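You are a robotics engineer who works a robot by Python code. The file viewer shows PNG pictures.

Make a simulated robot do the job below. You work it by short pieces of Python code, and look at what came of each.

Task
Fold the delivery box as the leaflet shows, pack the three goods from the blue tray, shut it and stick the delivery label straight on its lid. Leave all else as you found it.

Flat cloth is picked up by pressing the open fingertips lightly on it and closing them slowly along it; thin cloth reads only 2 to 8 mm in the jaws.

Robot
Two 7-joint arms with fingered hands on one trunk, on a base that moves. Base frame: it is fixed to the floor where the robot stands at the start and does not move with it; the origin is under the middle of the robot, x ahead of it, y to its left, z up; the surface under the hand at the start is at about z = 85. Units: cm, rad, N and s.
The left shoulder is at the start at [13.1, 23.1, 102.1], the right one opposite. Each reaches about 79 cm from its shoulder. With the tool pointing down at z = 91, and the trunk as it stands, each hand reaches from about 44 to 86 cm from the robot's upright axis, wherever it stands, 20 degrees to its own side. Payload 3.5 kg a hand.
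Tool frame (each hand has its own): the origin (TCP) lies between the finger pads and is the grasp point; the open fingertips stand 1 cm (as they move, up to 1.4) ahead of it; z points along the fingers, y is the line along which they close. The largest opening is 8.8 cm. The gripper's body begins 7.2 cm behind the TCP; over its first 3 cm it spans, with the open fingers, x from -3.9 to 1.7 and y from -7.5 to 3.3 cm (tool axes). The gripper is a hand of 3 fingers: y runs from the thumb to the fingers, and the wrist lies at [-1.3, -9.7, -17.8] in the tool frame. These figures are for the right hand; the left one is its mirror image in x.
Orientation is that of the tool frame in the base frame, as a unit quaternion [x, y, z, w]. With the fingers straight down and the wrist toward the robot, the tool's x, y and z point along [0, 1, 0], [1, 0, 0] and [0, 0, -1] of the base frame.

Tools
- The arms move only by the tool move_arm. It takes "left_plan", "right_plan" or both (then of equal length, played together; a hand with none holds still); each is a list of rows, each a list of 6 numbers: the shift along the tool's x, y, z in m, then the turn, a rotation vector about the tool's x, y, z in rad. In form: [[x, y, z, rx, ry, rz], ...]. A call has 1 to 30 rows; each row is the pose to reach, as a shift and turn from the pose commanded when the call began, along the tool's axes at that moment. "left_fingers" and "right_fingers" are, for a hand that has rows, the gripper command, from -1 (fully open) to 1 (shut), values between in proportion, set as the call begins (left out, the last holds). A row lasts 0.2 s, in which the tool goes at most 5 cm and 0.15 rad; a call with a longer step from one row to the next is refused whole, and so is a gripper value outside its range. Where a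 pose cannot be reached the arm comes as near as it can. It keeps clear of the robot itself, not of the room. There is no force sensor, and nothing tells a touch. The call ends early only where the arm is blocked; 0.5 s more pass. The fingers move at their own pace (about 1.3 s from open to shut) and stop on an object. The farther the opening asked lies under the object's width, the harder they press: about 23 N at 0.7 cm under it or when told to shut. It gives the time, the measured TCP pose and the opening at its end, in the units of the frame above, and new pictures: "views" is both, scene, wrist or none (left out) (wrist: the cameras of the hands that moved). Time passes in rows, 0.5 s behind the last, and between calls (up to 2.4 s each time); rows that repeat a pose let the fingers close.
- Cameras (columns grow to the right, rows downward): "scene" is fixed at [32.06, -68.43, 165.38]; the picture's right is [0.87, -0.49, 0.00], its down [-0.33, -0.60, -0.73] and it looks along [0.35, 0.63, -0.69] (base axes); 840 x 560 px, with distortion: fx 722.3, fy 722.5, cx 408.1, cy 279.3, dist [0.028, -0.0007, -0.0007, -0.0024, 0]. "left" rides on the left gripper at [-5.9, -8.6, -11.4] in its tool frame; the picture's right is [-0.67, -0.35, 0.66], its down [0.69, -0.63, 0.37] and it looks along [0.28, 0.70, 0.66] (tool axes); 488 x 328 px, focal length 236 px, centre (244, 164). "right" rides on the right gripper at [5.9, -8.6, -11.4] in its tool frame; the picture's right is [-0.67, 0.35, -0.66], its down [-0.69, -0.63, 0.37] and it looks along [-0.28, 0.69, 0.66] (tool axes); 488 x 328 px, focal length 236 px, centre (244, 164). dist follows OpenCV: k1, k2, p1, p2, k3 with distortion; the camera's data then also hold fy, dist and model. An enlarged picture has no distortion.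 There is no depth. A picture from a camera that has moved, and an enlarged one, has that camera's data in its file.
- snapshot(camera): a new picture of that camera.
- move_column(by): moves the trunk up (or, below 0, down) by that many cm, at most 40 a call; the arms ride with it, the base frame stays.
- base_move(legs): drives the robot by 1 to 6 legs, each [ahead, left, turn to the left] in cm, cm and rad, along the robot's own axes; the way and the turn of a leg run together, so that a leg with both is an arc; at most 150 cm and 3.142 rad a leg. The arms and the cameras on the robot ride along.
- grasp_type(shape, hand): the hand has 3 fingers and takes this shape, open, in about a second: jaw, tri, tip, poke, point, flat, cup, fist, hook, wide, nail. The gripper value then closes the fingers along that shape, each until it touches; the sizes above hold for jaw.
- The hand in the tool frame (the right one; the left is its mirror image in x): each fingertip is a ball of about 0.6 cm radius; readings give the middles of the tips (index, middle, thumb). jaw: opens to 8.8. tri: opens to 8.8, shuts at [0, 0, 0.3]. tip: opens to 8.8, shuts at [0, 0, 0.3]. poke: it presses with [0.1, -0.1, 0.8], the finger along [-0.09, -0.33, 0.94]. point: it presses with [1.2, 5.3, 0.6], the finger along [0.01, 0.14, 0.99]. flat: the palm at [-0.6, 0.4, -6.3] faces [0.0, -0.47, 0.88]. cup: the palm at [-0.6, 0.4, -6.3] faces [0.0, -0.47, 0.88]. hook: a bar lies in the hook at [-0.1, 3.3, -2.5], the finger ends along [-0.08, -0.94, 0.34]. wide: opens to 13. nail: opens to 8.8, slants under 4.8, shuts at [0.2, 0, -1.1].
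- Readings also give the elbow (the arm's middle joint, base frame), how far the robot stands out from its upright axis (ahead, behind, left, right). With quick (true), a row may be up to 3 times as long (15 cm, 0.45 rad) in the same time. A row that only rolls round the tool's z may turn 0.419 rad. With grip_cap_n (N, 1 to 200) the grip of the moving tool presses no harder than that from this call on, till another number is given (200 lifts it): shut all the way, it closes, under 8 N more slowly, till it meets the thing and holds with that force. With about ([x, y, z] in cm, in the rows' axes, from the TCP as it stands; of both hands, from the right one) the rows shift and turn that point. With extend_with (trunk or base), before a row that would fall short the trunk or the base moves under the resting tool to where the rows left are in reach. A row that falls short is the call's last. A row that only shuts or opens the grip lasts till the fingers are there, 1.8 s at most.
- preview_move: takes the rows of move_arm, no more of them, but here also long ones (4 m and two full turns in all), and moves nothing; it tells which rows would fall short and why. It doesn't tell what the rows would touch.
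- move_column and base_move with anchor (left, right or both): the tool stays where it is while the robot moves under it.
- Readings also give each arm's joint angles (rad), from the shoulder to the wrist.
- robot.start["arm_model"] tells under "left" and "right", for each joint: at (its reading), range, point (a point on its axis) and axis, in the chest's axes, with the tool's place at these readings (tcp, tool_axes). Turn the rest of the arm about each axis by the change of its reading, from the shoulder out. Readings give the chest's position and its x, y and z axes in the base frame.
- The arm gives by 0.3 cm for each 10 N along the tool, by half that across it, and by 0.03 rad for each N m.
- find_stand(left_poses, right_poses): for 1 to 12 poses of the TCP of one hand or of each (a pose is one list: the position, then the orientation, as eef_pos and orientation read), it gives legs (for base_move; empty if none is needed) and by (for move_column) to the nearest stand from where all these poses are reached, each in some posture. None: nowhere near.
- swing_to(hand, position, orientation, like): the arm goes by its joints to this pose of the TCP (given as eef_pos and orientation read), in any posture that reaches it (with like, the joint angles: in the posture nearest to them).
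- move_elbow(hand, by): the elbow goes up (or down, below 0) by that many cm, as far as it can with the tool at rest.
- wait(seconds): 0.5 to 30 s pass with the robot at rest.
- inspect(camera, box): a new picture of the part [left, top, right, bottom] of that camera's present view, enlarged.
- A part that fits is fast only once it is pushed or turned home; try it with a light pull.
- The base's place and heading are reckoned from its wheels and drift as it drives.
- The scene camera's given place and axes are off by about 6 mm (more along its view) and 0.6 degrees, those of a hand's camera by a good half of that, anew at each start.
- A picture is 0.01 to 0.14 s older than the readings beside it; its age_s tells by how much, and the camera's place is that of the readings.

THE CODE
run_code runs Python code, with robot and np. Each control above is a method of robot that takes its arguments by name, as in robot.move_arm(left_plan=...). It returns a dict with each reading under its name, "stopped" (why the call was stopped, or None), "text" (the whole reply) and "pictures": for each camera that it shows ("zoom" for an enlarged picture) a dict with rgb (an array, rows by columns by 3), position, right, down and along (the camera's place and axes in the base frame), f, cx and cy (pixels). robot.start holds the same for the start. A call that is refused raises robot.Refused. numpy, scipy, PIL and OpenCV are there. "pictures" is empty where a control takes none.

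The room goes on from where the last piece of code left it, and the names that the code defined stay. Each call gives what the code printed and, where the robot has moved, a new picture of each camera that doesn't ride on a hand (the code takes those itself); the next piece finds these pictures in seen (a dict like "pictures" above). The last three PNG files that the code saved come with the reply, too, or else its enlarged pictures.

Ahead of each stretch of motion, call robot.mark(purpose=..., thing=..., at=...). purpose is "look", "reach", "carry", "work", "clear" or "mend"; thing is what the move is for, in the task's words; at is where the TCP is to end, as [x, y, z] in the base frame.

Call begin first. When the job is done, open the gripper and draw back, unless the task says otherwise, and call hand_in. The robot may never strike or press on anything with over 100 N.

Request:
begin()

```text
The code runs in /workdir/runs/start0.
t: 0.0
left_eef_pos: [52.71, 25.18, 114.5]
left_orientation: [0.707, 0.708, -0.001, -0.001]
left_width: 8.77
left_shape: jaw
left_fingertips: [[-0.46, 4.86, 0.2], [0.92, 5.02, 0.28], [0.04, -5.07, 0.12]]
left_joint angles: [2.194, 1.421, -0.941, 1.728, 2.402, -2.244, 1.634]
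left_elbow: [29.51, 44.91, 115.0]
right_eef_pos: [55.47, -15.52, 104.22]
right_orientation: [0.708, 0.706, -0.001, -0.001]
right_width: 8.74
right_shape: jaw
right_fingertips: [[0.46, 4.95, 0.26], [-0.87, 5.0, 0.25], [-0.04, -4.99, 0.1]]
right_joint angles: [2.346, 1.29, -1.422, 1.915, -2.131, 1.735, -2.513]
right_elbow: [31.95, -41.71, 116.83]
trunk travel left (down, up): [-10.0, 35.5]
robot x, y, heading: [0.21, 0.02, 0.0]
stands out: [61.9, 24.1, 52.1, 48.1]
chest position: [7.28, 0.07, 100.75]
chest axes: [[0.9447, -0.0001, -0.3278], [0.0, 1.0, -0.0003], [0.3278, 0.0003, 0.9447]]
at 0 s; pictures: scene
```

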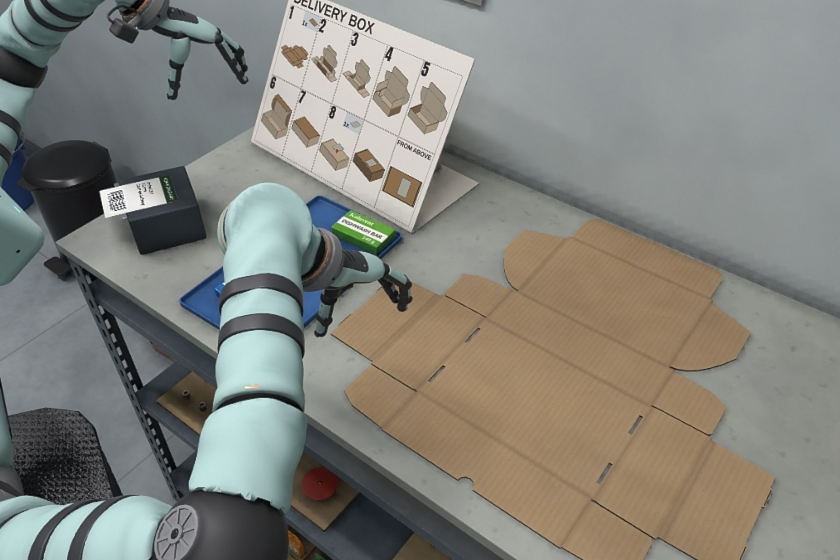

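```python
from PIL import Image
import cv2, json
print(robot.start.keys())
print({k:(v if k!='pictures' else None) for k,v in robot.start.items() if k not in('text',)})
def save(p,name): Image.fromarray(p['rgb']).save(name)
r=robot.inspect(camera='scene',box=[240,0,480,160]); save(r['pictures']['zoom'],'a.png')
r=robot.inspect(camera='scene',box=[240,80,480,240]); save(r['pictures']['zoom'],'b.png')
print(r['text'])
```

```text
dict_keys(['stopped', 'text', 't', 'left_eef_pos', 'left_orientation', 'left_width', 'left_shape', 'left_fingertips', 'left_joint angles', 'left_elbow', 'right_eef_pos', 'right_orientation', 'right_width', 'right_shape', 'right_fingertips', 'right_joint angles', 'right_elbow', 'trunk travel left (down, up)', 'robot x, y, heading', 'stands out', 'chest position', 'chest axes', 'pictures', 'arm_model'])
{'stopped': None, 't': 0.0, 'left_eef_pos': [52.71, 25.18, 114.5], 'left_orientation': [0.707, 0.708, -0.001, -0.001], 'left_width': 8.77, 'left_shape': 'jaw', 'left_fingertips': [[-0.46, 4.86, 0.2], [0.92, 5.02, 0.28], [0.04, -5.07, 0.12]], 'left_joint angles': [2.194, 1.421, -0.941, 1.728, 2.402, -2.244, 1.634], 'left_elbow': [29.51, 44.91, 115.0], 'right_eef_pos': [55.47, -15.52, 104.22], 'right_orientation': [0.708, 0.706, -0.001, -0.001], 'right_width': 8.74, 'right_shape': 'jaw', 'right_fingertips': [[0.46, 4.95, 0.26], [-0.87, 5.0, 0.25], [-0.04, -4.99, 0.1]], 'right_joint angles': [2.346, 1.29, -1.422, 1.915, -2.131, 1.735, -2.513], 'right_elbow': [31.95, -41.71, 116.83], 'trunk travel left (down, up)': [-10.0, 35.5], 'robot x, y, heading': [0.21, 0.02, 0.0], 'stands out': [61.9, 24.1, 52.1, 48.1], 'chest position': [7.28, 0.07, 100.75], 'chest axes': [[0.9447, -0.0001, -0.3278], [0.0, 1.0, -0.0003], [0.3278, 0.0003, 0.9447]], 'pictures': None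, 'arm_model': {'left': {'at': [2.1937, 1.42052, -0.94038, 1.72875, 2.4014, -2.24484, 1.63345], 'range': [[-1.15192, 2.96706], [-0.40143, 2.56563], [-2.56563, 2.56563], [0.03491, 2.51327], [-2.86234, 2.86234], [-2.86234, 2.86234], [-3.00197, 3.00197]], 'point': [[3.52, 17.27, 0.02], [5.12, 23.08, 3.04], [8.29, 30.17, 7.65], [16.4, 44.97, 20.6], [19.2, 40.36, 28.53], [22.8, 26.39, 41.56], [27.38, 26.39, 38.51]], 'axis': [[0.0014, -0.9553, -0.2958], [-0.5869, -0.2403, 0.7732], [-0.3511, -0.785, -0.5105], [0.9042, -0.1425, -0.4026], [-0.1851, 0.7189, -0.6701], [-0.8955, 0.0534, -0.4419], [-0.8322, -0.0004, 0.5545]], 'slides': [False, False, False, False, False, False, False], 'tcp': [37.83, 25.13, 27.98], 'tool_axes': [[-0.0008, 1.0, -0.0004], [0.9437, 0.0009, 0.3309], [0.3309, -0.0002, -0.9437]]}, 'right': {'at': [2.3452, 1.29032, -1.42279, 1.9148, -2.13157, 1.73521, -2.51327], 'range': [[-1.15192, 2.96706], [-0.40143, 2.56563], [-2.56563, 2.56563], [0.03491, 2.51327], [-2.86234, 2.86234], [-2.86234, 2.86234], [-3.00197, 3.00197]], 'point': [[3.52, -17.33, 0.01], [4.93, -23.07, 3.24], [8.45, -29.26, 8.8], [18.06, -41.64, 23.2], [22.57, -34.48, 27.72], [28.91, -16.81, 32.75], [33.49, -16.81, 29.7]], 'axis': [[-0.0012, -0.9554, 0.2952], [0.7024, -0.211, -0.6798], [0.3894, -0.6856, 0.6151], [-0.7826, 0.1059, 0.6135], [0.3259, 0.9093, 0.2589], [0.1345, 0.7012, -0.7002], [0.832, -0.0002, -0.5548]], 'slides': [False, False, False, False, False, False, False], 'tcp': [43.93, -15.54, 19.17], 'tool_axes': [[0.0009, 1.0, 0.0011], [0.9438, -0.0012, 0.3306], [0.3306, 0.0007, -0.9438]]}}}
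3.51 times; it has an f, cx and cy of its own
at 0 s; pictures: a.png, b.png
```

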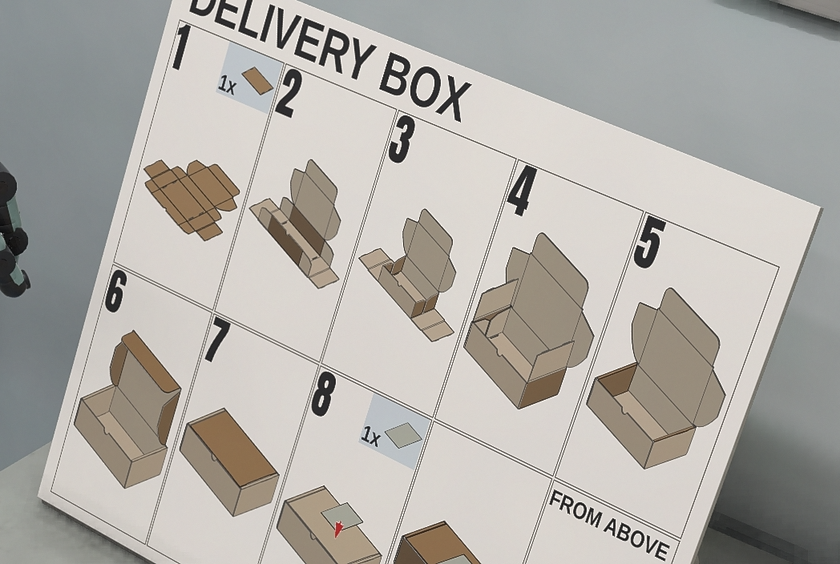

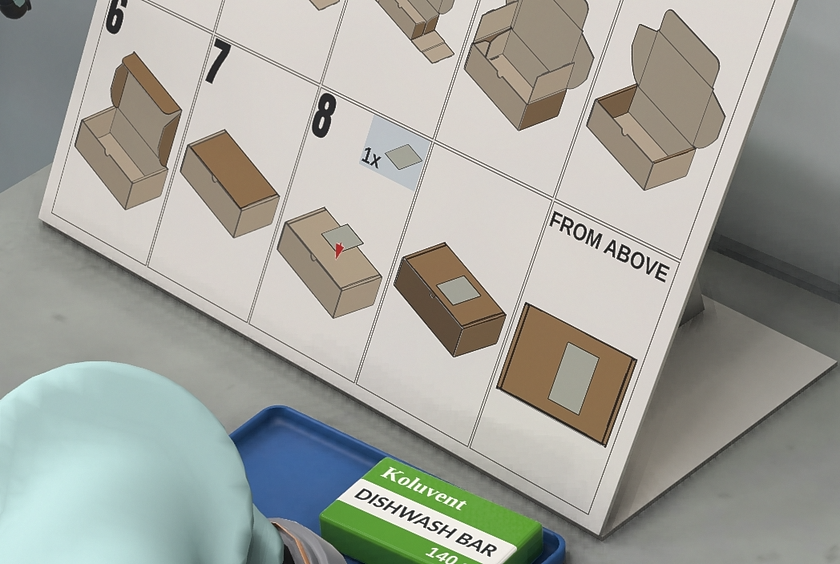

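```python
r=robot.inspect(camera='scene',box=[268,20,388,110]); save(r['pictures']['zoom'],'a.png')
r=robot.inspect(camera='scene',box=[340,50,460,140]); save(r['pictures']['zoom'],'b.png')
r=robot.inspect(camera='scene',box=[250,80,370,180]); save(r['pictures']['zoom'],'c.png')
```

```text
at 0 s; pictures: a.png, b.png, c.png
```

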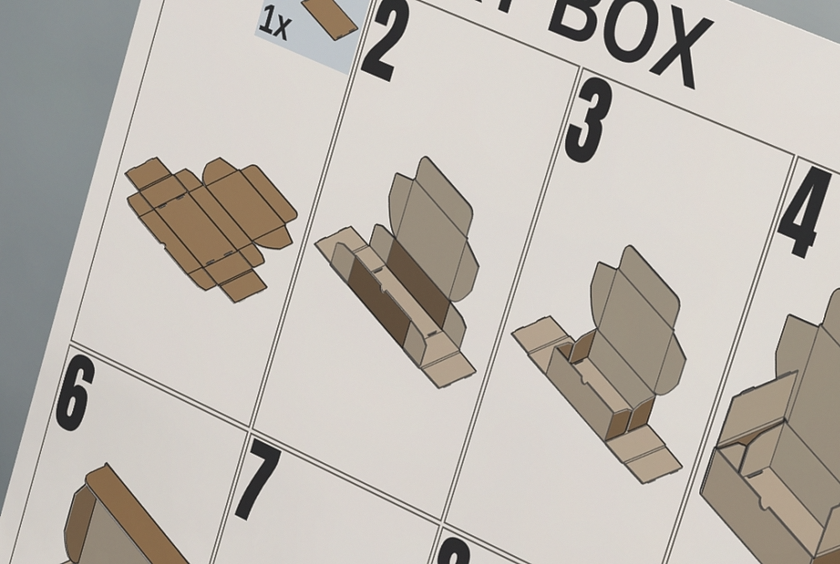

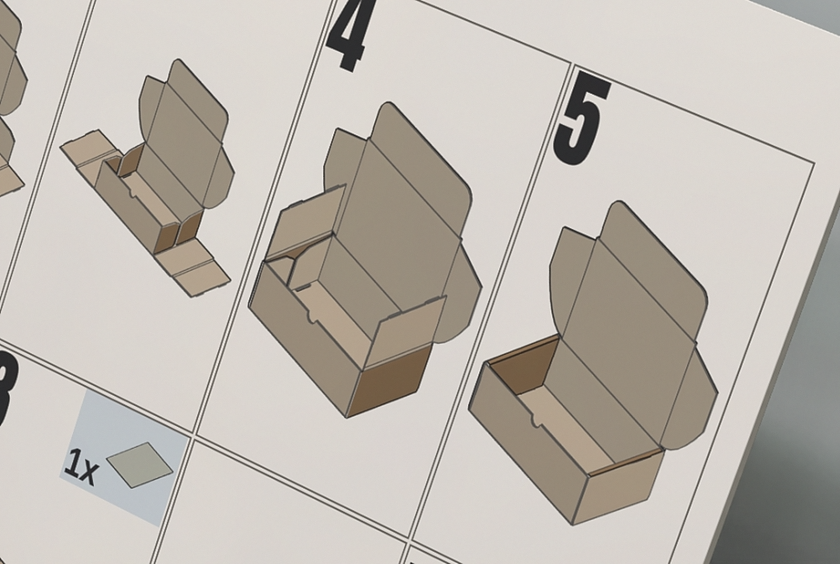

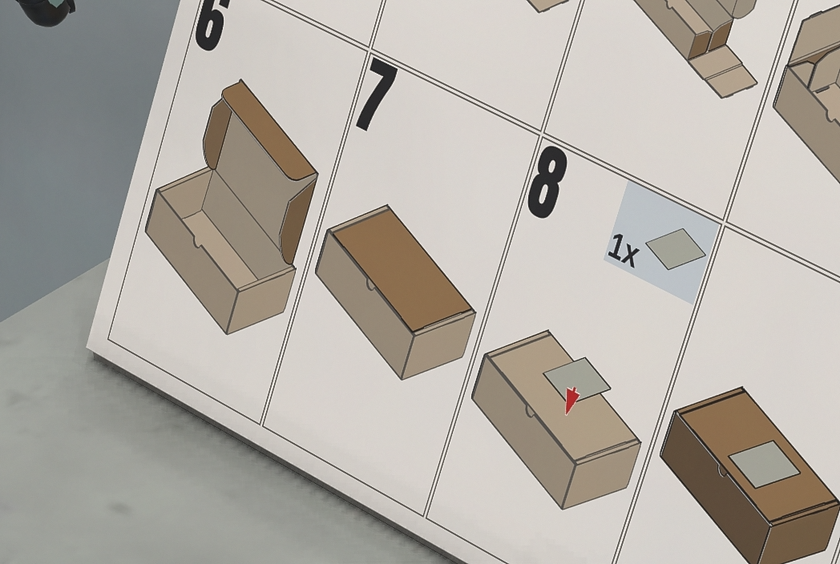

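```python
r=robot.snapshot(camera='left'); L0=r['pictures']['left']; save(L0,'a.png')
r=robot.snapshot(camera='right'); R0=r['pictures']['right']; save(R0,'b.png')
r=robot.inspect(camera='scene',box=[320,200,800,560]); Z0=r['pictures']['zoom']; save(Z0,'c.png')
for p in (L0,R0,Z0): print({k:v for k,v in p.items() if k!='rgb'})
S0=robot.start['pictures']['scene']; print({k:v for k,v in S0.items() if k!='rgb'})
```

```text
{'position': array([ 44.08,  19.48, 125.91]), 'right': array([-0.3501, -0.67  , -0.6547]), 'down': array([-0.6296,  0.6858, -0.3651]), 'along': array([ 0.6936,  0.2844, -0.6619]), 'f': 236.0, 'cx': 244.0, 'cy': 164.0, 'age_s': 0.028}
{'position': array([ 46.99,  -9.57, 115.44]), 'right': array([ 0.3483, -0.67  ,  0.6556]), 'down': array([-0.6302, -0.6851, -0.3654]), 'along': array([ 0.694 , -0.2859, -0.6607]), 'f': 236.0, 'cx': 244.0, 'cy': 164.0, 'age_s': 0.031}
{'position': array([ 32.06, -68.43, 165.38]), 'right': array([ 0.8743, -0.4854,  0.    ]), 'down': array([-0.334 , -0.6016, -0.7256]), 'along': array([ 0.3522,  0.6344, -0.6881]), 'f': 1136.0, 'cx': 182.2, 'cy': 124.4, 'age_s': 0.082}
{'position': array([ 32.06, -68.43, 165.38]), 'right': array([ 0.8743, -0.4854,  0.    ]), 'down': array([-0.334 , -0.6016, -0.7256]), 'along': array([ 0.3522,  0.6344, -0.6881]), 'f': 722.3, 'cx': 408.1, 'cy': 279.3, 'fy': 722.5, 'dist': array([ 0.028 , -0.0007, -0.0007, -0.0024,  0.    ]), 'model': 'radial', 'age_s': 0.082}
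at 0 s; pictures: a.png, b.png, c.png
```

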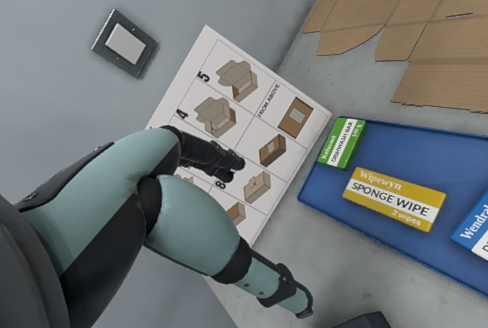

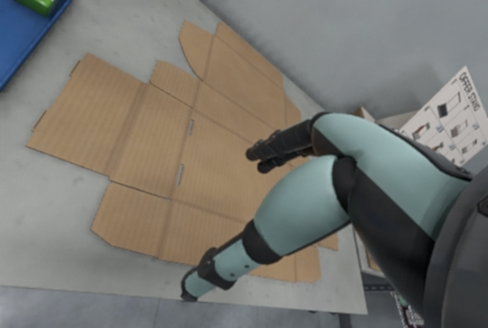

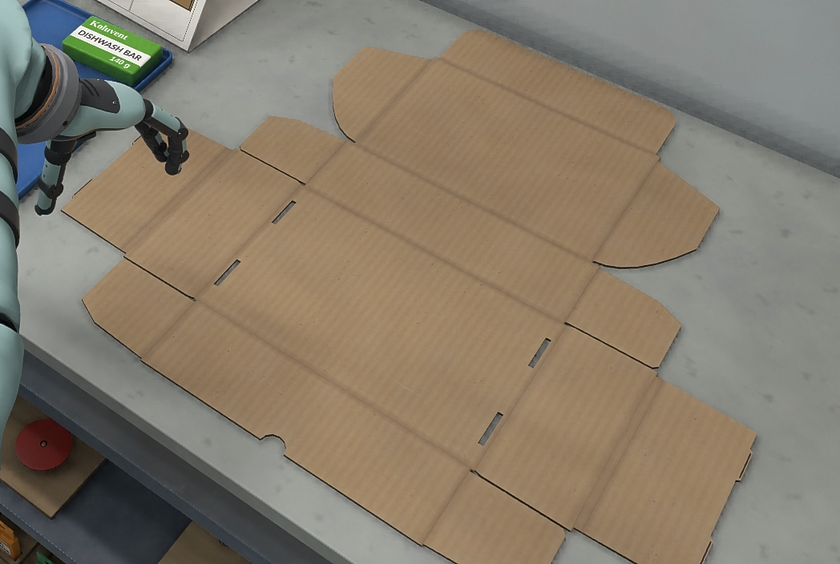

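```python
from scipy.spatial.transform import Rotation as Rot
def proj(p,P):
    P=np.asarray(P,float); d=P-p['position']
    x=d@p['right']; y=d@p['down']; z=d@p['along']
    x=x/z; y=y/z
    if 'dist' in p:
        k1,k2,p1,p2,k3=p['dist']; r2=x*x+y*y; rad=1+k1*r2+k2*r2**2+k3*r2**3
        x,y=x*rad+2*p1*x*y+p2*(r2+2*x*x), y*rad+p1*(r2+2*y*y)+2*p2*x*y
    return np.stack([p['f']*x+p['cx'],p.get('fy',p['f'])*y+p['cy']],-1)
def ray(p,u,v):
    if 'dist' in p:
        K=np.array([[p['f'],0,p['cx']],[0,p.get('fy',p['f']),p['cy']],[0,0,1]])
        x,y=cv2.undistortPoints(np.array([[[u,v]]],float),K,np.array(p['dist']))[0,0]
    else: x=(u-p['cx'])/p['f']; y=(v-p['cy'])/p['f']
    d=x*p['right']+y*p['down']+p['along']; return d/np.linalg.norm(d)
def onz(p,u,v,z=85):
    d=ray(p,u,v); t=(z-p['position'][2])/d[2]; return p['position']+t*d
def tri(obs):
    A=np.zeros((3,3)); b=np.zeros(3)
    for p,u,v in obs:
        d=ray(p,u,v); M=np.eye(3)-np.outer(d,d); A+=M; b+=M@p['position']
    X=np.linalg.solve(A,b)
    return X,[float(np.linalg.norm(np.cross(X-p['position'],ray(p,u,v)))) for p,u,v in obs]
def topview(p,x0,x1,y0,y1,z=85,s=12,grid=5):
    # picture: up = +x, left = +y
    xs=x1-(np.arange(int((x1-x0)*s))+.5)/s; ys=y1-(np.arange(int((y1-y0)*s))+.5)/s
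    X,Y=np.meshgrid(xs,ys,indexing='ij'); P=np.stack([X,Y,np.full_like(X,z)],-1)
    uv=proj(p,P).astype(np.float32)
    im=cv2.remap(p['rgb'],uv[...,0],uv[...,1],cv2.INTER_CUBIC)
    im=np.ascontiguousarray(im)
    if grid:
        ov=im.copy()
        for x in np.arange(np.ceil(x0/grid)*grid,x1,grid):
            r=int((x1-x)*s); cv2.line(ov,(0,r),(im.shape[1],r),(0,255,255),1); cv2.putText(im,'%g'%x,(2,r-2),0,.4,(255,255,0),1);cv2.putText(ov,'%g'%x,(2,r-2),0,.4,(255,255,0),1)
        for y in np.arange(np.ceil(y0/grid)*grid,y1,grid):
            c=int((y1-y)*s); cv2.line(ov,(c,0),(c,im.shape[0]),(0,255,255),1); cv2.putText(im,'%g'%y,(c+2,12),0,.4,(255,255,0),1);cv2.putText(ov,'%g'%y,(c+2,12),0,.4,(255,255,0),1)
        im=cv2.addWeighted(im,.75,ov,.25,0)
    return im
def sv(im,name): Image.fromarray(im).save(name)
sv(topview(Z0,40,115,-70,10,s=12),'a.png')
sv(topview(R0,40,115,-70,10,s=12),'b.png')
sv(topview(S0,30,125,-70,75,s=7,grid=10),'c.png')
```

```text
at 0 s; pictures: a.png, b.png, c.png
```

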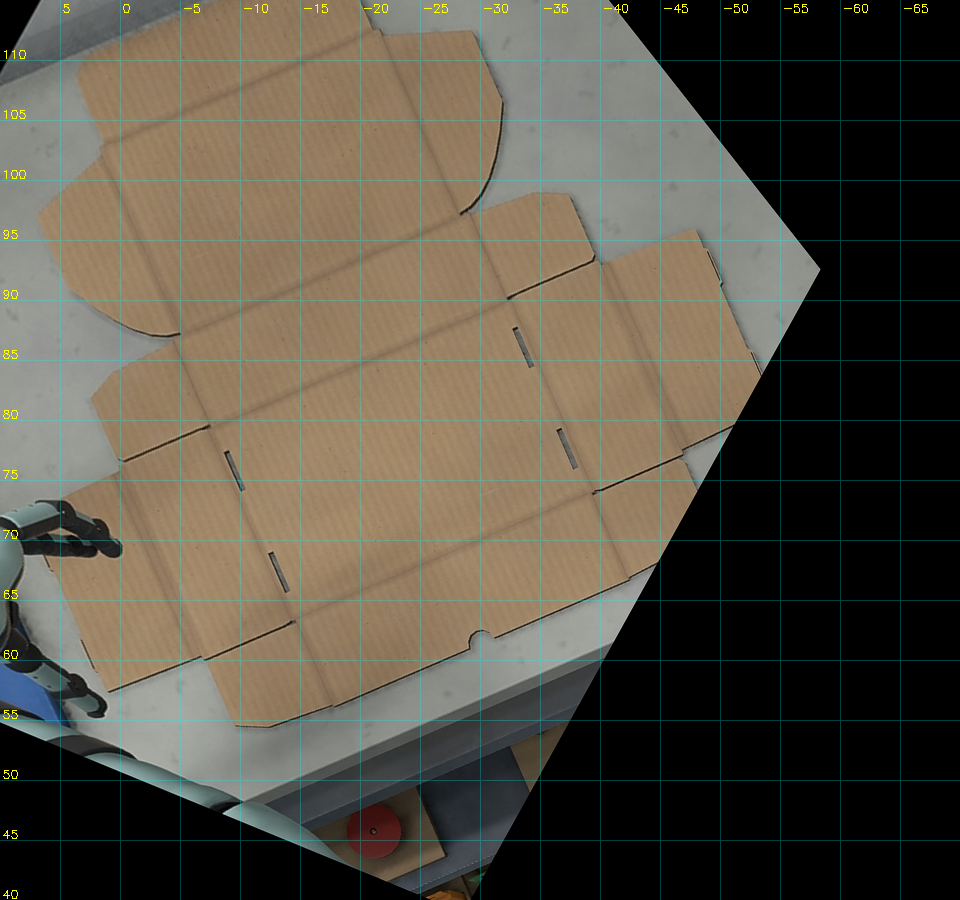

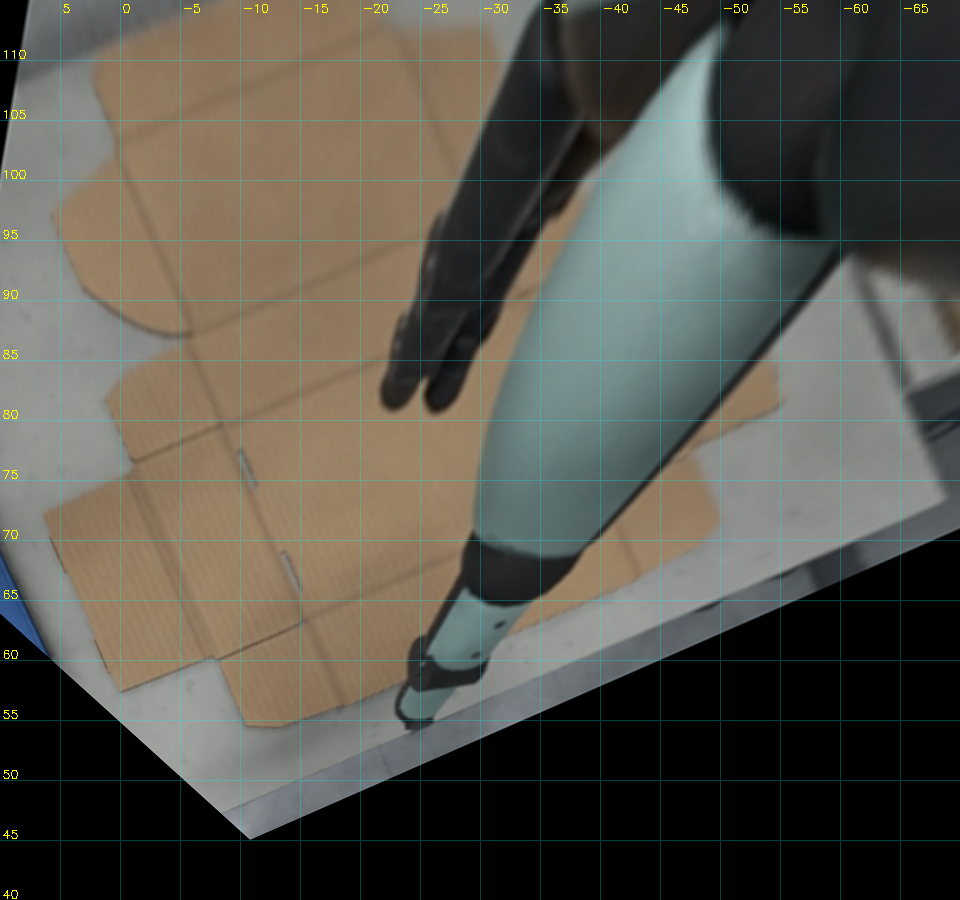

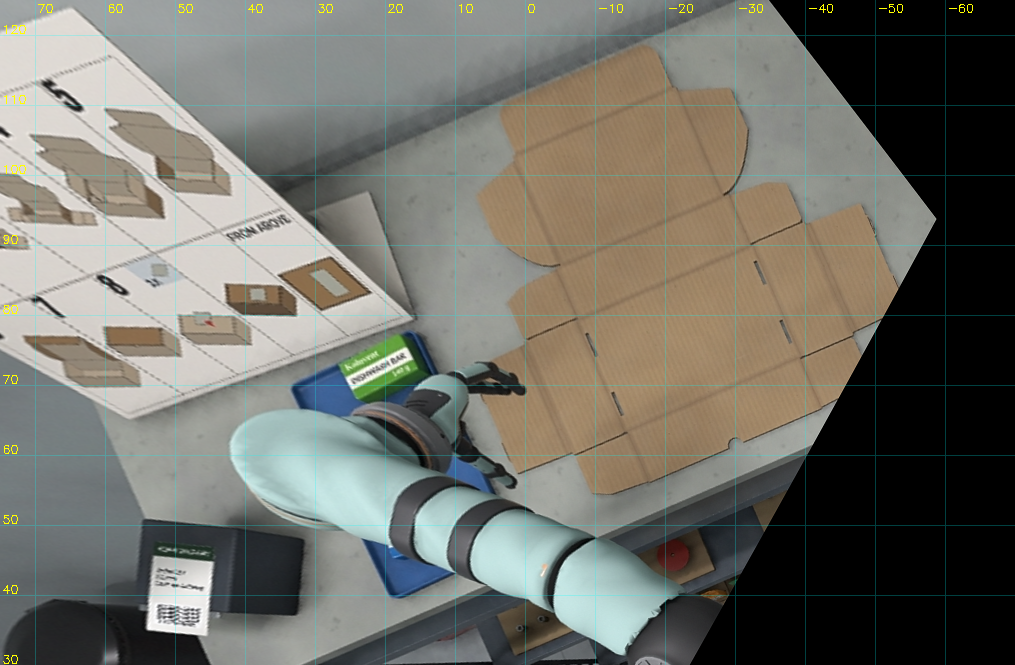

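```python
r=robot.inspect(camera='scene',box=[330,320,470,440]); Za=r['pictures']['zoom']; save(Za,'a.png')
r=robot.inspect(camera='scene',box=[640,440,800,560]); Zb=r['pictures']['zoom']; save(Zb,'b.png')
r=robot.inspect(camera='scene',box=[620,300,780,450]); Zc=r['pictures']['zoom']; save(Zc,'c.png')
```

```text
at 0 s; pictures: a.png, b.png, c.png
```

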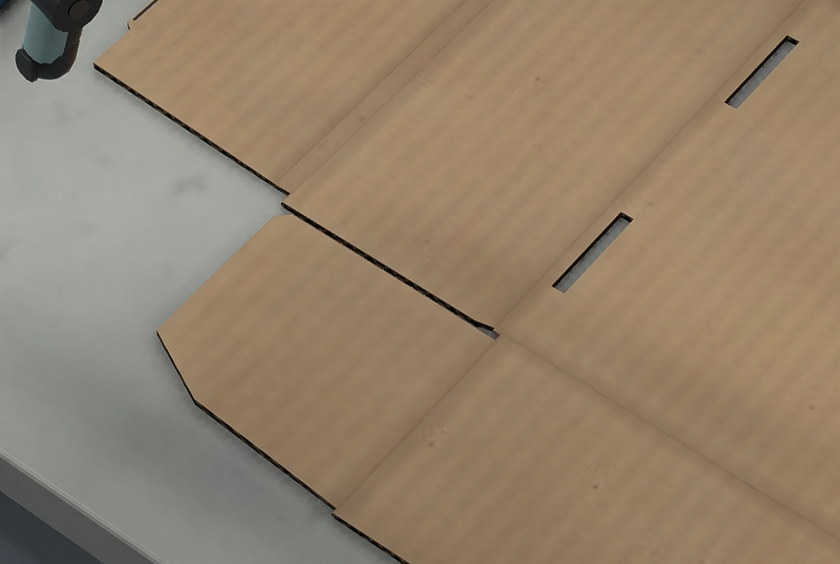

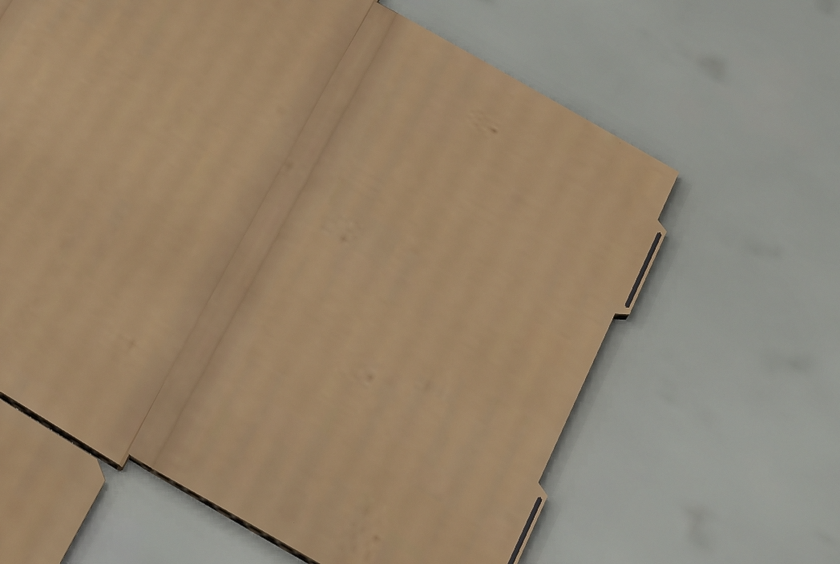

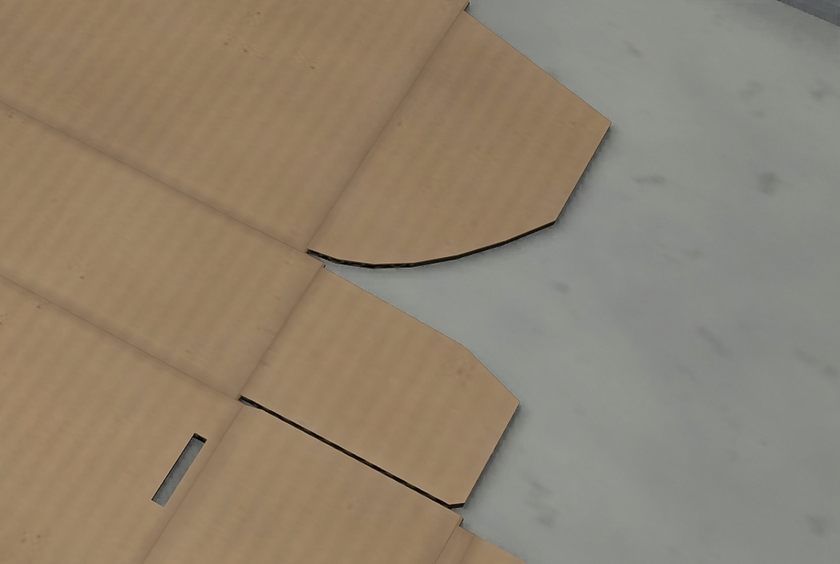

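```python
r=robot.inspect(camera='scene',box=[80,150,230,265]); Zp=r['pictures']['zoom']; save(Zp,'a.png')
r=robot.inspect(camera='scene',box=[130,0,270,110]); save(r['pictures']['zoom'],'b.png')
r=robot.inspect(camera='left',box=[290,90,488,328]); Zt=r['pictures']['zoom']; save(Zt,'c.png')
```

```text
at 0 s; pictures: a.png, b.png, c.png
```

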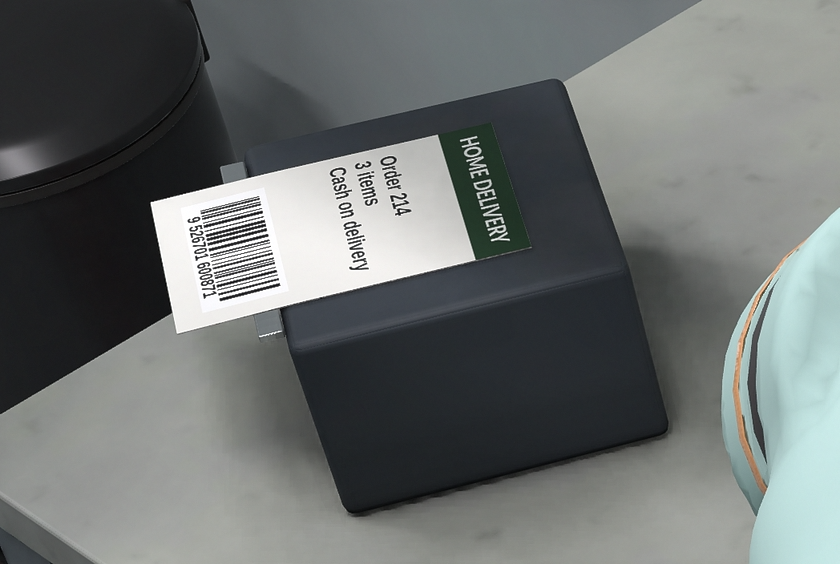

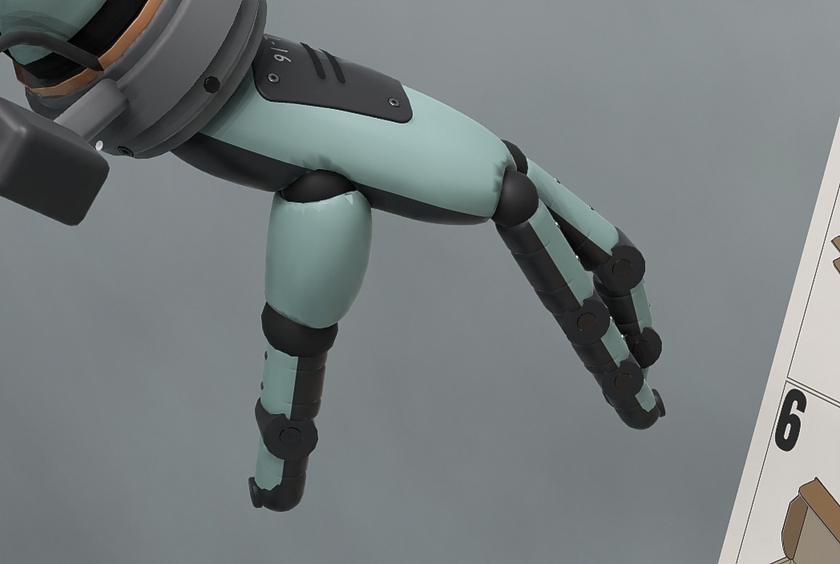

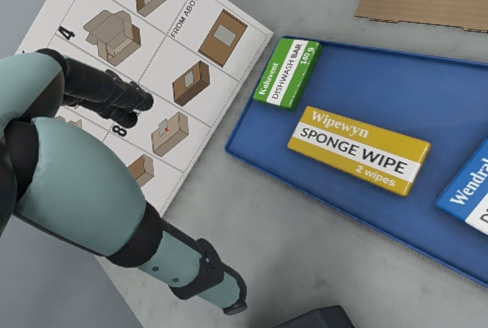

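```python
TH=np.radians(23.3)
A_=np.array([np.cos(TH),np.sin(TH),0]); B_=np.array([-np.sin(TH),np.cos(TH),0]); Z_=np.array([0,0,1.])
RT=np.stack([A_,B_,Z_],1)   # table axes -> base
def T2B(p): return RT@np.asarray(p,float)
def B2T(p): return RT.T@np.asarray(p,float)
def zoom(box,cam='scene'): return robot.inspect(camera=cam,box=[int(x) for x in box])['pictures']['zoom']
def topT(ps,a0,a1,b0,b1,z=85,s=12,grid=5,al=.25):
    if isinstance(ps,dict): ps=[ps]
    xs=a1-(np.arange(int((a1-a0)*s))+.5)/s; ys=b1-(np.arange(int((b1-b0)*s))+.5)/s
    X,Y=np.meshgrid(xs,ys,indexing='ij'); P=np.stack([X,Y,np.full_like(X,z)],-1)@RT.T
    im=np.zeros(X.shape+(3,),np.uint8)
    for p in ps:
        uv=proj(p,P).astype(np.float32); h,w=p['rgb'].shape[:2]
        m=(uv[...,0]>1)&(uv[...,0]<w-2)&(uv[...,1]>1)&(uv[...,1]<h-2)&((P-p['position'])@p['along']>0)
        t=cv2.remap(p['rgb'],uv[...,0]-.5,uv[...,1]-.5,cv2.INTER_CUBIC); im[m]=t[m]
    if grid:
        ov=im.copy()
        for x in np.arange(np.ceil(a0/grid)*grid,a1,grid):
            r=int(round((a1-x)*s)); cv2.line(ov,(0,r),(im.shape[1],r),(0,255,255),1)
            for q in (im,ov): cv2.putText(q,'%g'%x,(2,r-2),0,.4,(255,255,0),1)
        for y in np.arange(np.ceil(b0/grid)*grid,b1,grid):
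            c=int(round((b1-y)*s)); cv2.line(ov,(c,0),(c,im.shape[0]),(0,255,255),1)
            for q in (im,ov): cv2.putText(q,'%g'%y,(c+2,12),0,.4,(255,255,0),1)
        im=cv2.addWeighted(im,1-al,ov,al,0)
    return im
tiles=[zoom([x,y,x+210,y+140]) for x in (310,470,630) for y in (190,310,420)]
sv(topT(tiles,38,108,-85,-15,z=85.2,s=16),'a.png')
sv(topT(R0,38,108,-85,-15,z=85.2,s=16),'b.png')
```

```text
at 0 s; pictures: a.png, b.png
```

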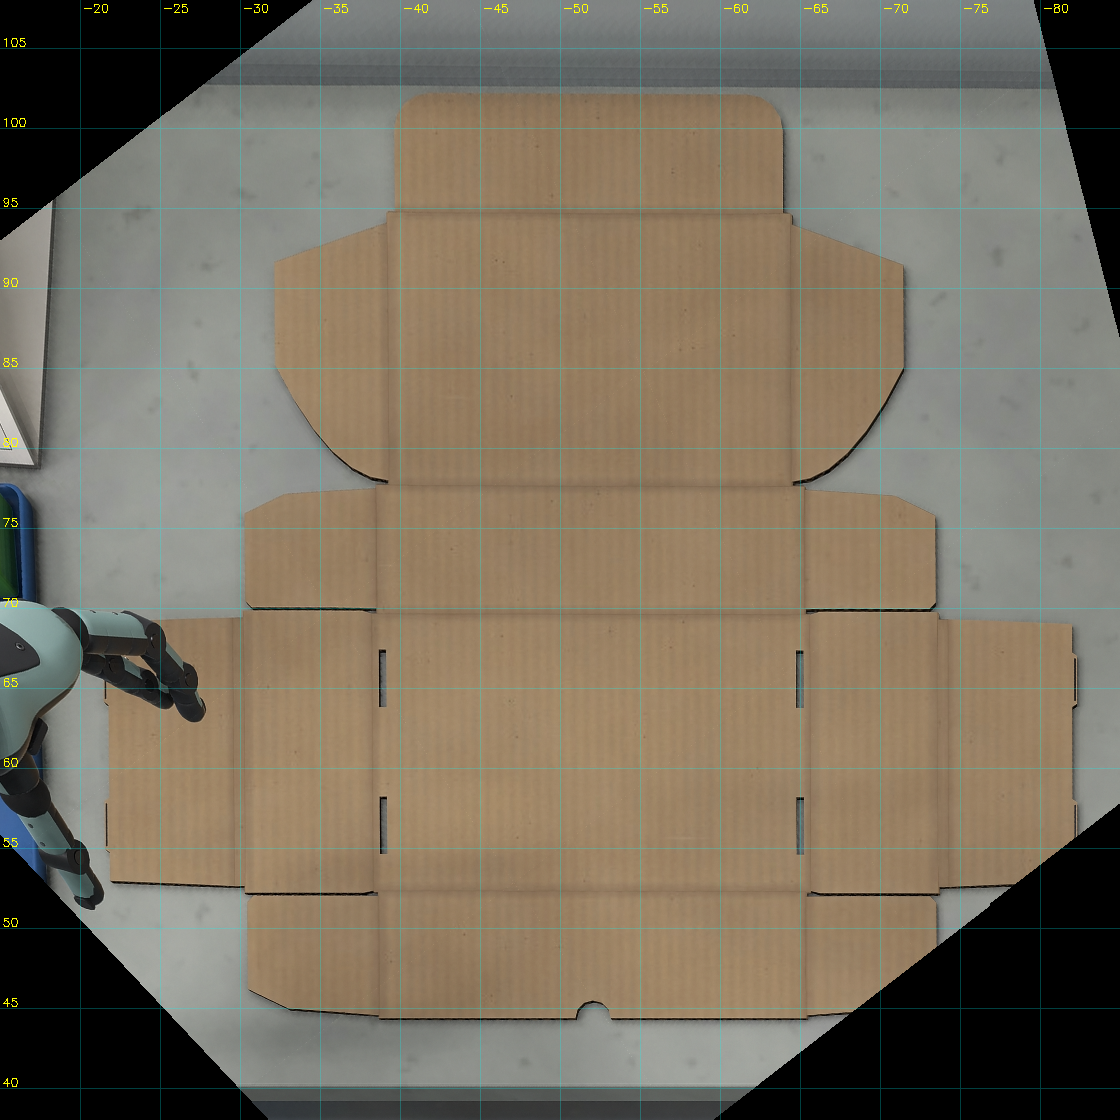

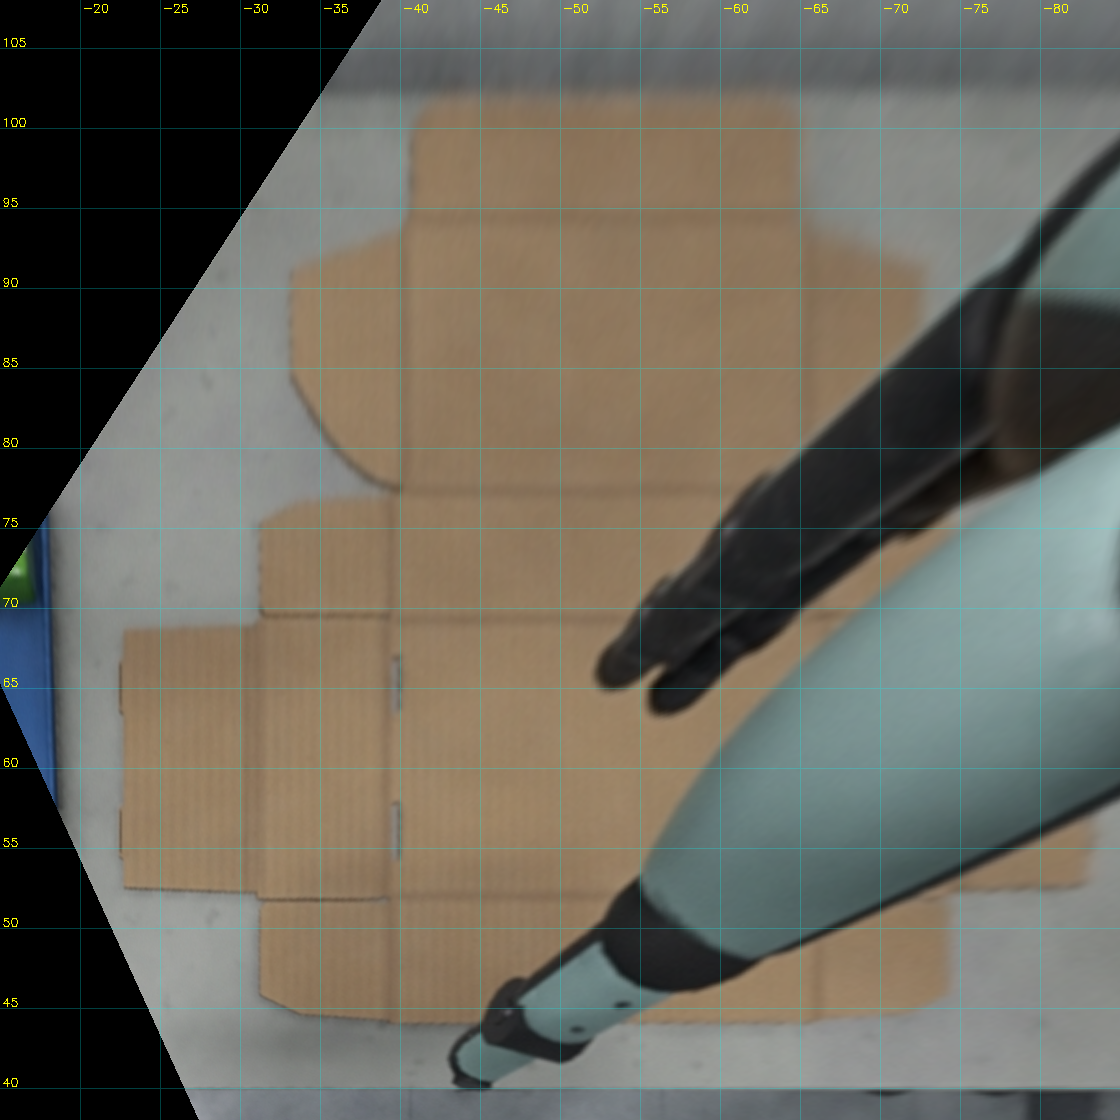

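```python
z1=zoom([150,255,230,315],'right'); save(z1,'a.png')
z2=zoom([255,268,335,328],'left'); save(z2,'b.png')
z3=zoom([155,50,265,110],'scene'); save(z3,'c.png')
print(z1['f'],z2['f'],z3['f'])
```

```text
1290.0 1290.0 5566.0
at 0 s; pictures: a.png, b.png, c.png
```

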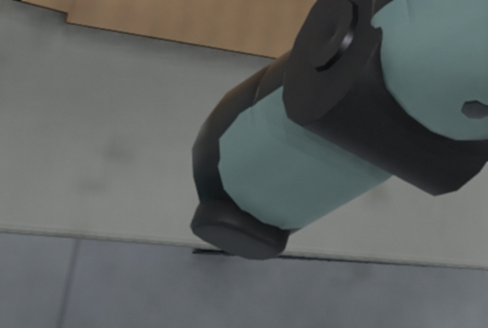

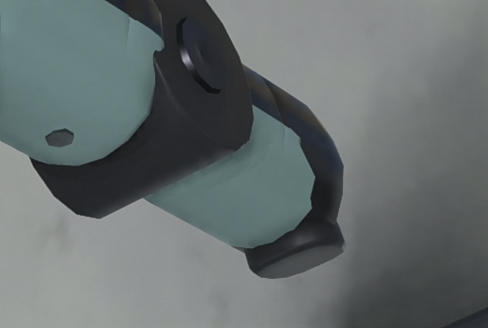

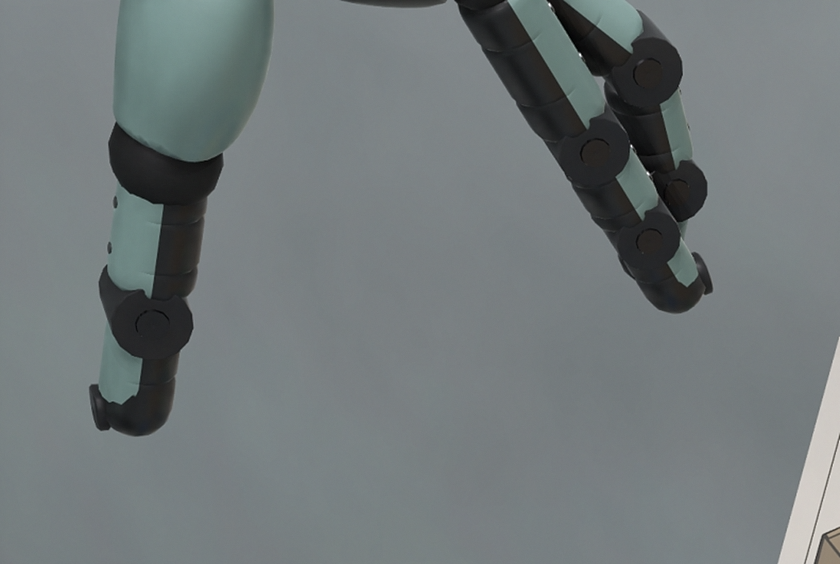

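```python
from scipy.optimize import least_squares
AM=robot.start['arm_model']
def rv(v): return Rot.from_rotvec(v).as_matrix()
def fk(h,q):
    m=AM[h]; R=np.eye(3); t=np.zeros(3); pts=[]; axs=[]
    for i in range(7):
        p=np.array(m['point'][i]); a=np.array(m['axis'][i]); a=a/np.linalg.norm(a)
        pts.append(R@p+t); axs.append(R@a)
        Ri=rv(a*(q[i]-m['at'][i])); t=t+R@(p-Ri@p); R=R@Ri
    T=np.array(m['tool_axes']).T; u,_,vt=np.linalg.svd(T); T=u@vt
    return R@np.array(m['tcp'])+t, R@T, np.array(pts), np.array(axs)
def ik(h,p,R,q0,w=0.02,marg=0.05,qn=None):
    rg=np.array(AM[h]['range']); lo=rg[:,0]+marg; hi=rg[:,1]-marg
    q0=np.clip(q0,lo+1e-4,hi-1e-4); qn=q0 if qn is None else qn
    def f(q):
        P,RR,_,_=fk(h,q); return np.r_[(P-p),20*Rot.from_matrix(RR@R.T).as_rotvec(),w*(q-qn)]
    s=least_squares(f,q0,bounds=(lo,hi),max_nfev=60); return s.x,np.linalg.norm(s.fun[:6])
R0d=np.array([[0,1,0],[1,0,0],[0,0,-1.]]).T  # columns x,y,z
def ori(yaw=0,tilt=0,roll=0):
    # yaw about up; tilt: fingers tip forward (toward tool y); roll about the horizontal pointing direction
    d=np.radians
    return rv([0,0,d(yaw)])@rv([d(roll),0,0])@rv([0,-d(tilt),0])@R0d
print(ori(0,30))
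st=robot.start
Cp=np.array(st['chest position']); Cx=np.array(st['chest axes']).T
for h in ('left','right'):
    P,R,pts,ax=fk(h,st[h+'_joint angles']); print(Cp+Cx@P,st[h+'_eef_pos'],Cp+Cx@pts[3])
FT=np.array([0,9,-1.5])
def flat(tip,R): return np.array(tip,float)-R@FT,R
keyR=[flat([59,-78,86],ori(90,10)),flat([59,-62,86],ori(90,10)),flat([50,-62,92],ori(90,10)),flat([30,-58,82],ori(45,10)),flat([40,-58,91],ori(45,-10)),flat([38.5,-72,83],ori(0,20)),flat([38.5,-66,92],ori(0,20)),
      (np.array([45,-64,93.]),ori(90,45)),(np.array([45,-65.5,88.]),ori(90,0))]
keyL=[(np.array([58,-46,86.]),ori(0,0)),(np.array([42,-46,86.]),ori(0,0)),(np.array([42,-46,86.]),ori(0,17)),(np.array([45,-45,86.]),ori(-90,0)),(np.array([45,-45,86.]),ori(-45,0))]
for a0,cp,cx in [(-6,Cp,Cx),(-12,Cp,Cx),(-3,np.array([0,0,115.]),np.eye(3)),(-8,np.array([0,0,115.]),np.eye(3))]:
    print('stand',a0,cp)
    for h,keys in (('right',keyR),('left',keyL)):
        q=np.array(st[h+'_joint angles'])
        for p,R in keys:
            pc=cx.T@(p-np.array([a0,-52.3,0])-cp); q,e=ik(h,pc,cx.T@R,q)
            print(' ',h,np.round(q,2),round(e,2),'elbow',np.round(cp+cx@fk(h,q)[2][3]+[a0,-52.3,0]))
```

```text
[[ 0.         0.8660254  0.5      ]
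 [ 1.         0.         0.       ]
 [ 0.         0.5       -0.8660254]]
[ 52.19115958  25.2121473  114.77747708] [52.71, 25.18, 114.5] [ 29.51383096  45.05226919 114.82354212]
[ 55.0433353  -15.42305766 104.51426666] [55.47, -15.52, 104.22] [ 31.94349976 -41.55380207 116.77715429]
stand -6 [7.2800e+00 7.0000e-02 1.0075e+02]
  right [ 1.86  1.01 -2.11  0.53 -2.53 -1.91 -1.28] 0.0 elbow [ 33. -91. 104.]
  right [ 2.08  0.96 -2.19  1.05 -2.74 -1.3  -1.37] 0.0 elbow [ 34. -88. 109.]
  right [ 2.47  1.2  -2.42  1.59 -2.81 -1.07 -1.4 ] 0.0 elbow [ 27. -92. 117.]
  right [ 2.38  1.31 -2.51  2.46 -2.81  0.13 -1.64] 10.63 elbow [ 26. -96. 115.]
  right [ 2.82  1.35 -2.22  2.46 -1.62  0.84 -2.64] 0.0 elbow [ 20. -94. 122.]
  right [ 2.71 -0.35 -2.52  2.46 -2.48  1.41 -0.06] 10.33 elbow [ 22. -51. 111.]
  right [ 2.92  0.54 -2.16  2.46 -2.13  1.39 -1.11] 9.59 elbow [ 23. -71. 128.]
  right [ 2.17  1.41 -2.1   1.84 -2.36 -1.04 -1.82] 0.0 elbow [ 25. -98. 112.]
  right [ 2.6   1.05 -2.52  1.77 -2.81 -0.89 -1.38] 2.08 elbow [ 27. -88. 120.]
  left [ 1.75  0.81 -1.16  1.65  1.5  -1.72  1.76] 0.0 elbow [ 36. -19. 101.]
  left [ 1.88  0.95 -1.31  2.28  1.7  -1.96  2.39] 0.0 elbow [ 34. -16. 106.]
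  left [ 1.88  0.9  -1.43  2.44  1.47 -2.19  2.7 ] 0.0 elbow [ 35. -17. 105.]
  left [ 1.57  1.07 -1.01  1.86  2.23 -1.32 -0.12] 0.0 elbow [ 32. -11. 100.]
  left [ 1.57  1.11 -1.01  2.14  1.63 -1.36  1.04] 0.0 elbow [ 31. -10. 100.]
stand -12 [7.2800e+00 7.0000e-02 1.0075e+02]
  right [ 1.77  0.84 -1.91  0.2  -2.64 -1.97 -1.22] 3.33 elbow [ 29. -87. 100.]
  right [ 1.83  0.6  -1.78  0.2  -2.81 -1.85 -1.08] 0.44 elbow [ 31. -79. 100.]
  right [ 2.26  1.09 -2.21  1.26 -2.81 -1.27 -1.27] 0.0 elbow [ 25. -90. 113.]
  right [ 2.36  1.31 -2.4   2.46 -2.81  0.34 -1.7 ] 6.56 elbow [ 20. -95. 115.]
  right [ 2.59  1.33 -2.04  2.25 -1.6   0.92 -2.83] 0.0 elbow [ 17. -94. 119.]
  right [ 2.56  0.73 -2.52  2.46 -2.81  1.34 -0.97] 7.56 elbow [ 25. -79. 120.]
  right [ 2.92  0.7  -2.42  2.46 -2.42  1.14 -1.04] 6.21 elbow [ 18. -76. 128.]
  right [ 2.09  1.25 -2.04  1.55 -2.31 -1.19 -1.7 ] 0.0 elbow [ 23. -95. 110.]
  right [ 2.55  0.95 -2.52  1.57 -2.8  -0.96 -1.33] 0.0 elbow [ 23. -86. 120.]
  left [ 1.81  0.71 -1.2   1.33  1.47 -1.55  1.52] 0.0 elbow [ 31. -22. 102.]
  left [ 1.72  0.9  -1.14  2.07  1.62 -1.98  2.15] 0.0 elbow [ 29. -16. 101.]
  left [ 1.67  0.89 -1.2   2.24  1.31 -2.09  2.34] 0.0 elbow [ 29. -16. 100.]
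  left [ 1.63  0.96 -1.05  1.57  2.32 -1.4  -0.28] 0.0 elbow [ 27. -14. 100.]
  left [ 1.62  1.05 -1.06  1.9   1.67 -1.28  0.83] 0.0 elbow [ 26. -12. 101.]
stand -3 [  0.   0. 115.]
  right [ 1.23  0.64 -2.15  0.19 -2.48 -1.69 -1.56] 4.07 elbow [ 29. -87. 108.]
  right [ 1.28  0.42 -1.94  0.2  -2.74 -1.56 -1.41] 1.35 elbow [ 31. -80. 108.]
  right [ 1.62  0.9  -2.16  1.26 -2.81 -1.01 -1.62] 0.0 elbow [ 29. -90. 121.]
  right [ 0.1   1.07 -0.87  2.38 -2.81  0.79 -2.95] 3.27 elbow [   5. -102.   99.]
  right [ 0.91  1.02 -0.98  2.31 -2.53  1.53 -2.95] 0.0 elbow [ 22. -97. 108.]
  right [-0.45  0.66 -0.23  2.22 -2.81  0.58 -2.95] 8.1 elbow [-10. -94.  93.]
  right [-0.27  0.74 -0.2   2.46 -2.81  1.   -2.95] 10.73 elbow [ -4. -96.  93.]
  right [ 1.18  1.04 -1.59  1.45 -2.64 -1.1  -1.81] 0.0 elbow [ 25. -96. 113.]
  right [ 1.85  0.78 -2.39  1.58 -2.81 -0.64 -1.68] 0.0 elbow [ 29. -86. 127.]
  left [ 1.24  0.52 -1.3   1.3   1.13 -1.31  1.57] 0.0 elbow [ 31. -22. 109.]
  left [ 1.14  0.7  -1.37  2.02  1.13 -1.76  2.16] 0.0 elbow [ 29. -17. 108.]
  left [ 1.05  0.68 -1.45  2.11  0.77 -1.92  2.35] 0.0 elbow [ 28. -16. 105.]
  left [ 1.49  0.81 -1.81  1.54  2.51 -0.68 -0.89] 0.0 elbow [ 30. -16. 118.]
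  left [ 1.98  0.56 -2.49  1.84  2.81  0.28 -0.62] 0.0 elbow [ 30. -26. 129.]
stand -8 [  0.   0. 115.]
  right [ 1.25  0.63 -2.08  0.2  -2.61 -1.53 -1.6 ] 7.25 elbow [ 25. -86. 109.]
  right [ 1.3   0.41 -1.93  0.2  -2.81 -1.42 -1.46] 4.73 elbow [ 26. -79. 108.]
  right [ 1.51  0.75 -2.04  0.88 -2.81 -1.26 -1.46] 0.0 elbow [ 26. -87. 117.]
  right [ 0.23  1.01 -0.89  2.28 -2.81  0.85 -2.95] 2.02 elbow [   3. -100.   98.]
  right [ 1.09  1.04 -1.15  2.12 -2.36  1.33 -2.95] 0.0 elbow [ 19. -97. 112.]
  right [-0.25  0.67 -0.27  2.11 -2.81  0.68 -2.95] 7.91 elbow [ -9. -94.  91.]
  right [ 2.26 -0.03 -2.52  2.35 -2.81  1.43 -0.36] 4.12 elbow [ 20. -60. 130.]
  right [ 1.26  0.89 -1.7   1.15 -2.49 -1.29 -1.73] 0.0 elbow [ 23. -92. 113.]
  right [ 1.77  0.7  -2.34  1.31 -2.81 -0.83 -1.56] 0.0 elbow [ 26. -84. 124.]
  left [ 1.37  0.4  -1.46  0.95  1.27 -1.07  1.37] 0.0 elbow [ 27. -27. 111.]
  left [ 1.31  0.69 -1.51  1.83  1.13 -1.5   2.06] 0.0 elbow [ 25. -18. 112.]
  left [ 1.21  0.68 -1.55  1.95  0.77 -1.68  2.3 ] 0.0 elbow [ 25. -18. 109.]
  left [ 1.69  0.61 -2.18  1.25 -0.27  0.74  1.37] 0.0 elbow [ 27. -23. 121.]
  left [ 1.87  0.59 -2.37  1.62  0.35 -0.09  1.94] 0.0 elbow [ 26. -25. 126.]
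at 0 s; pictures: none, as the robot has not moved
```

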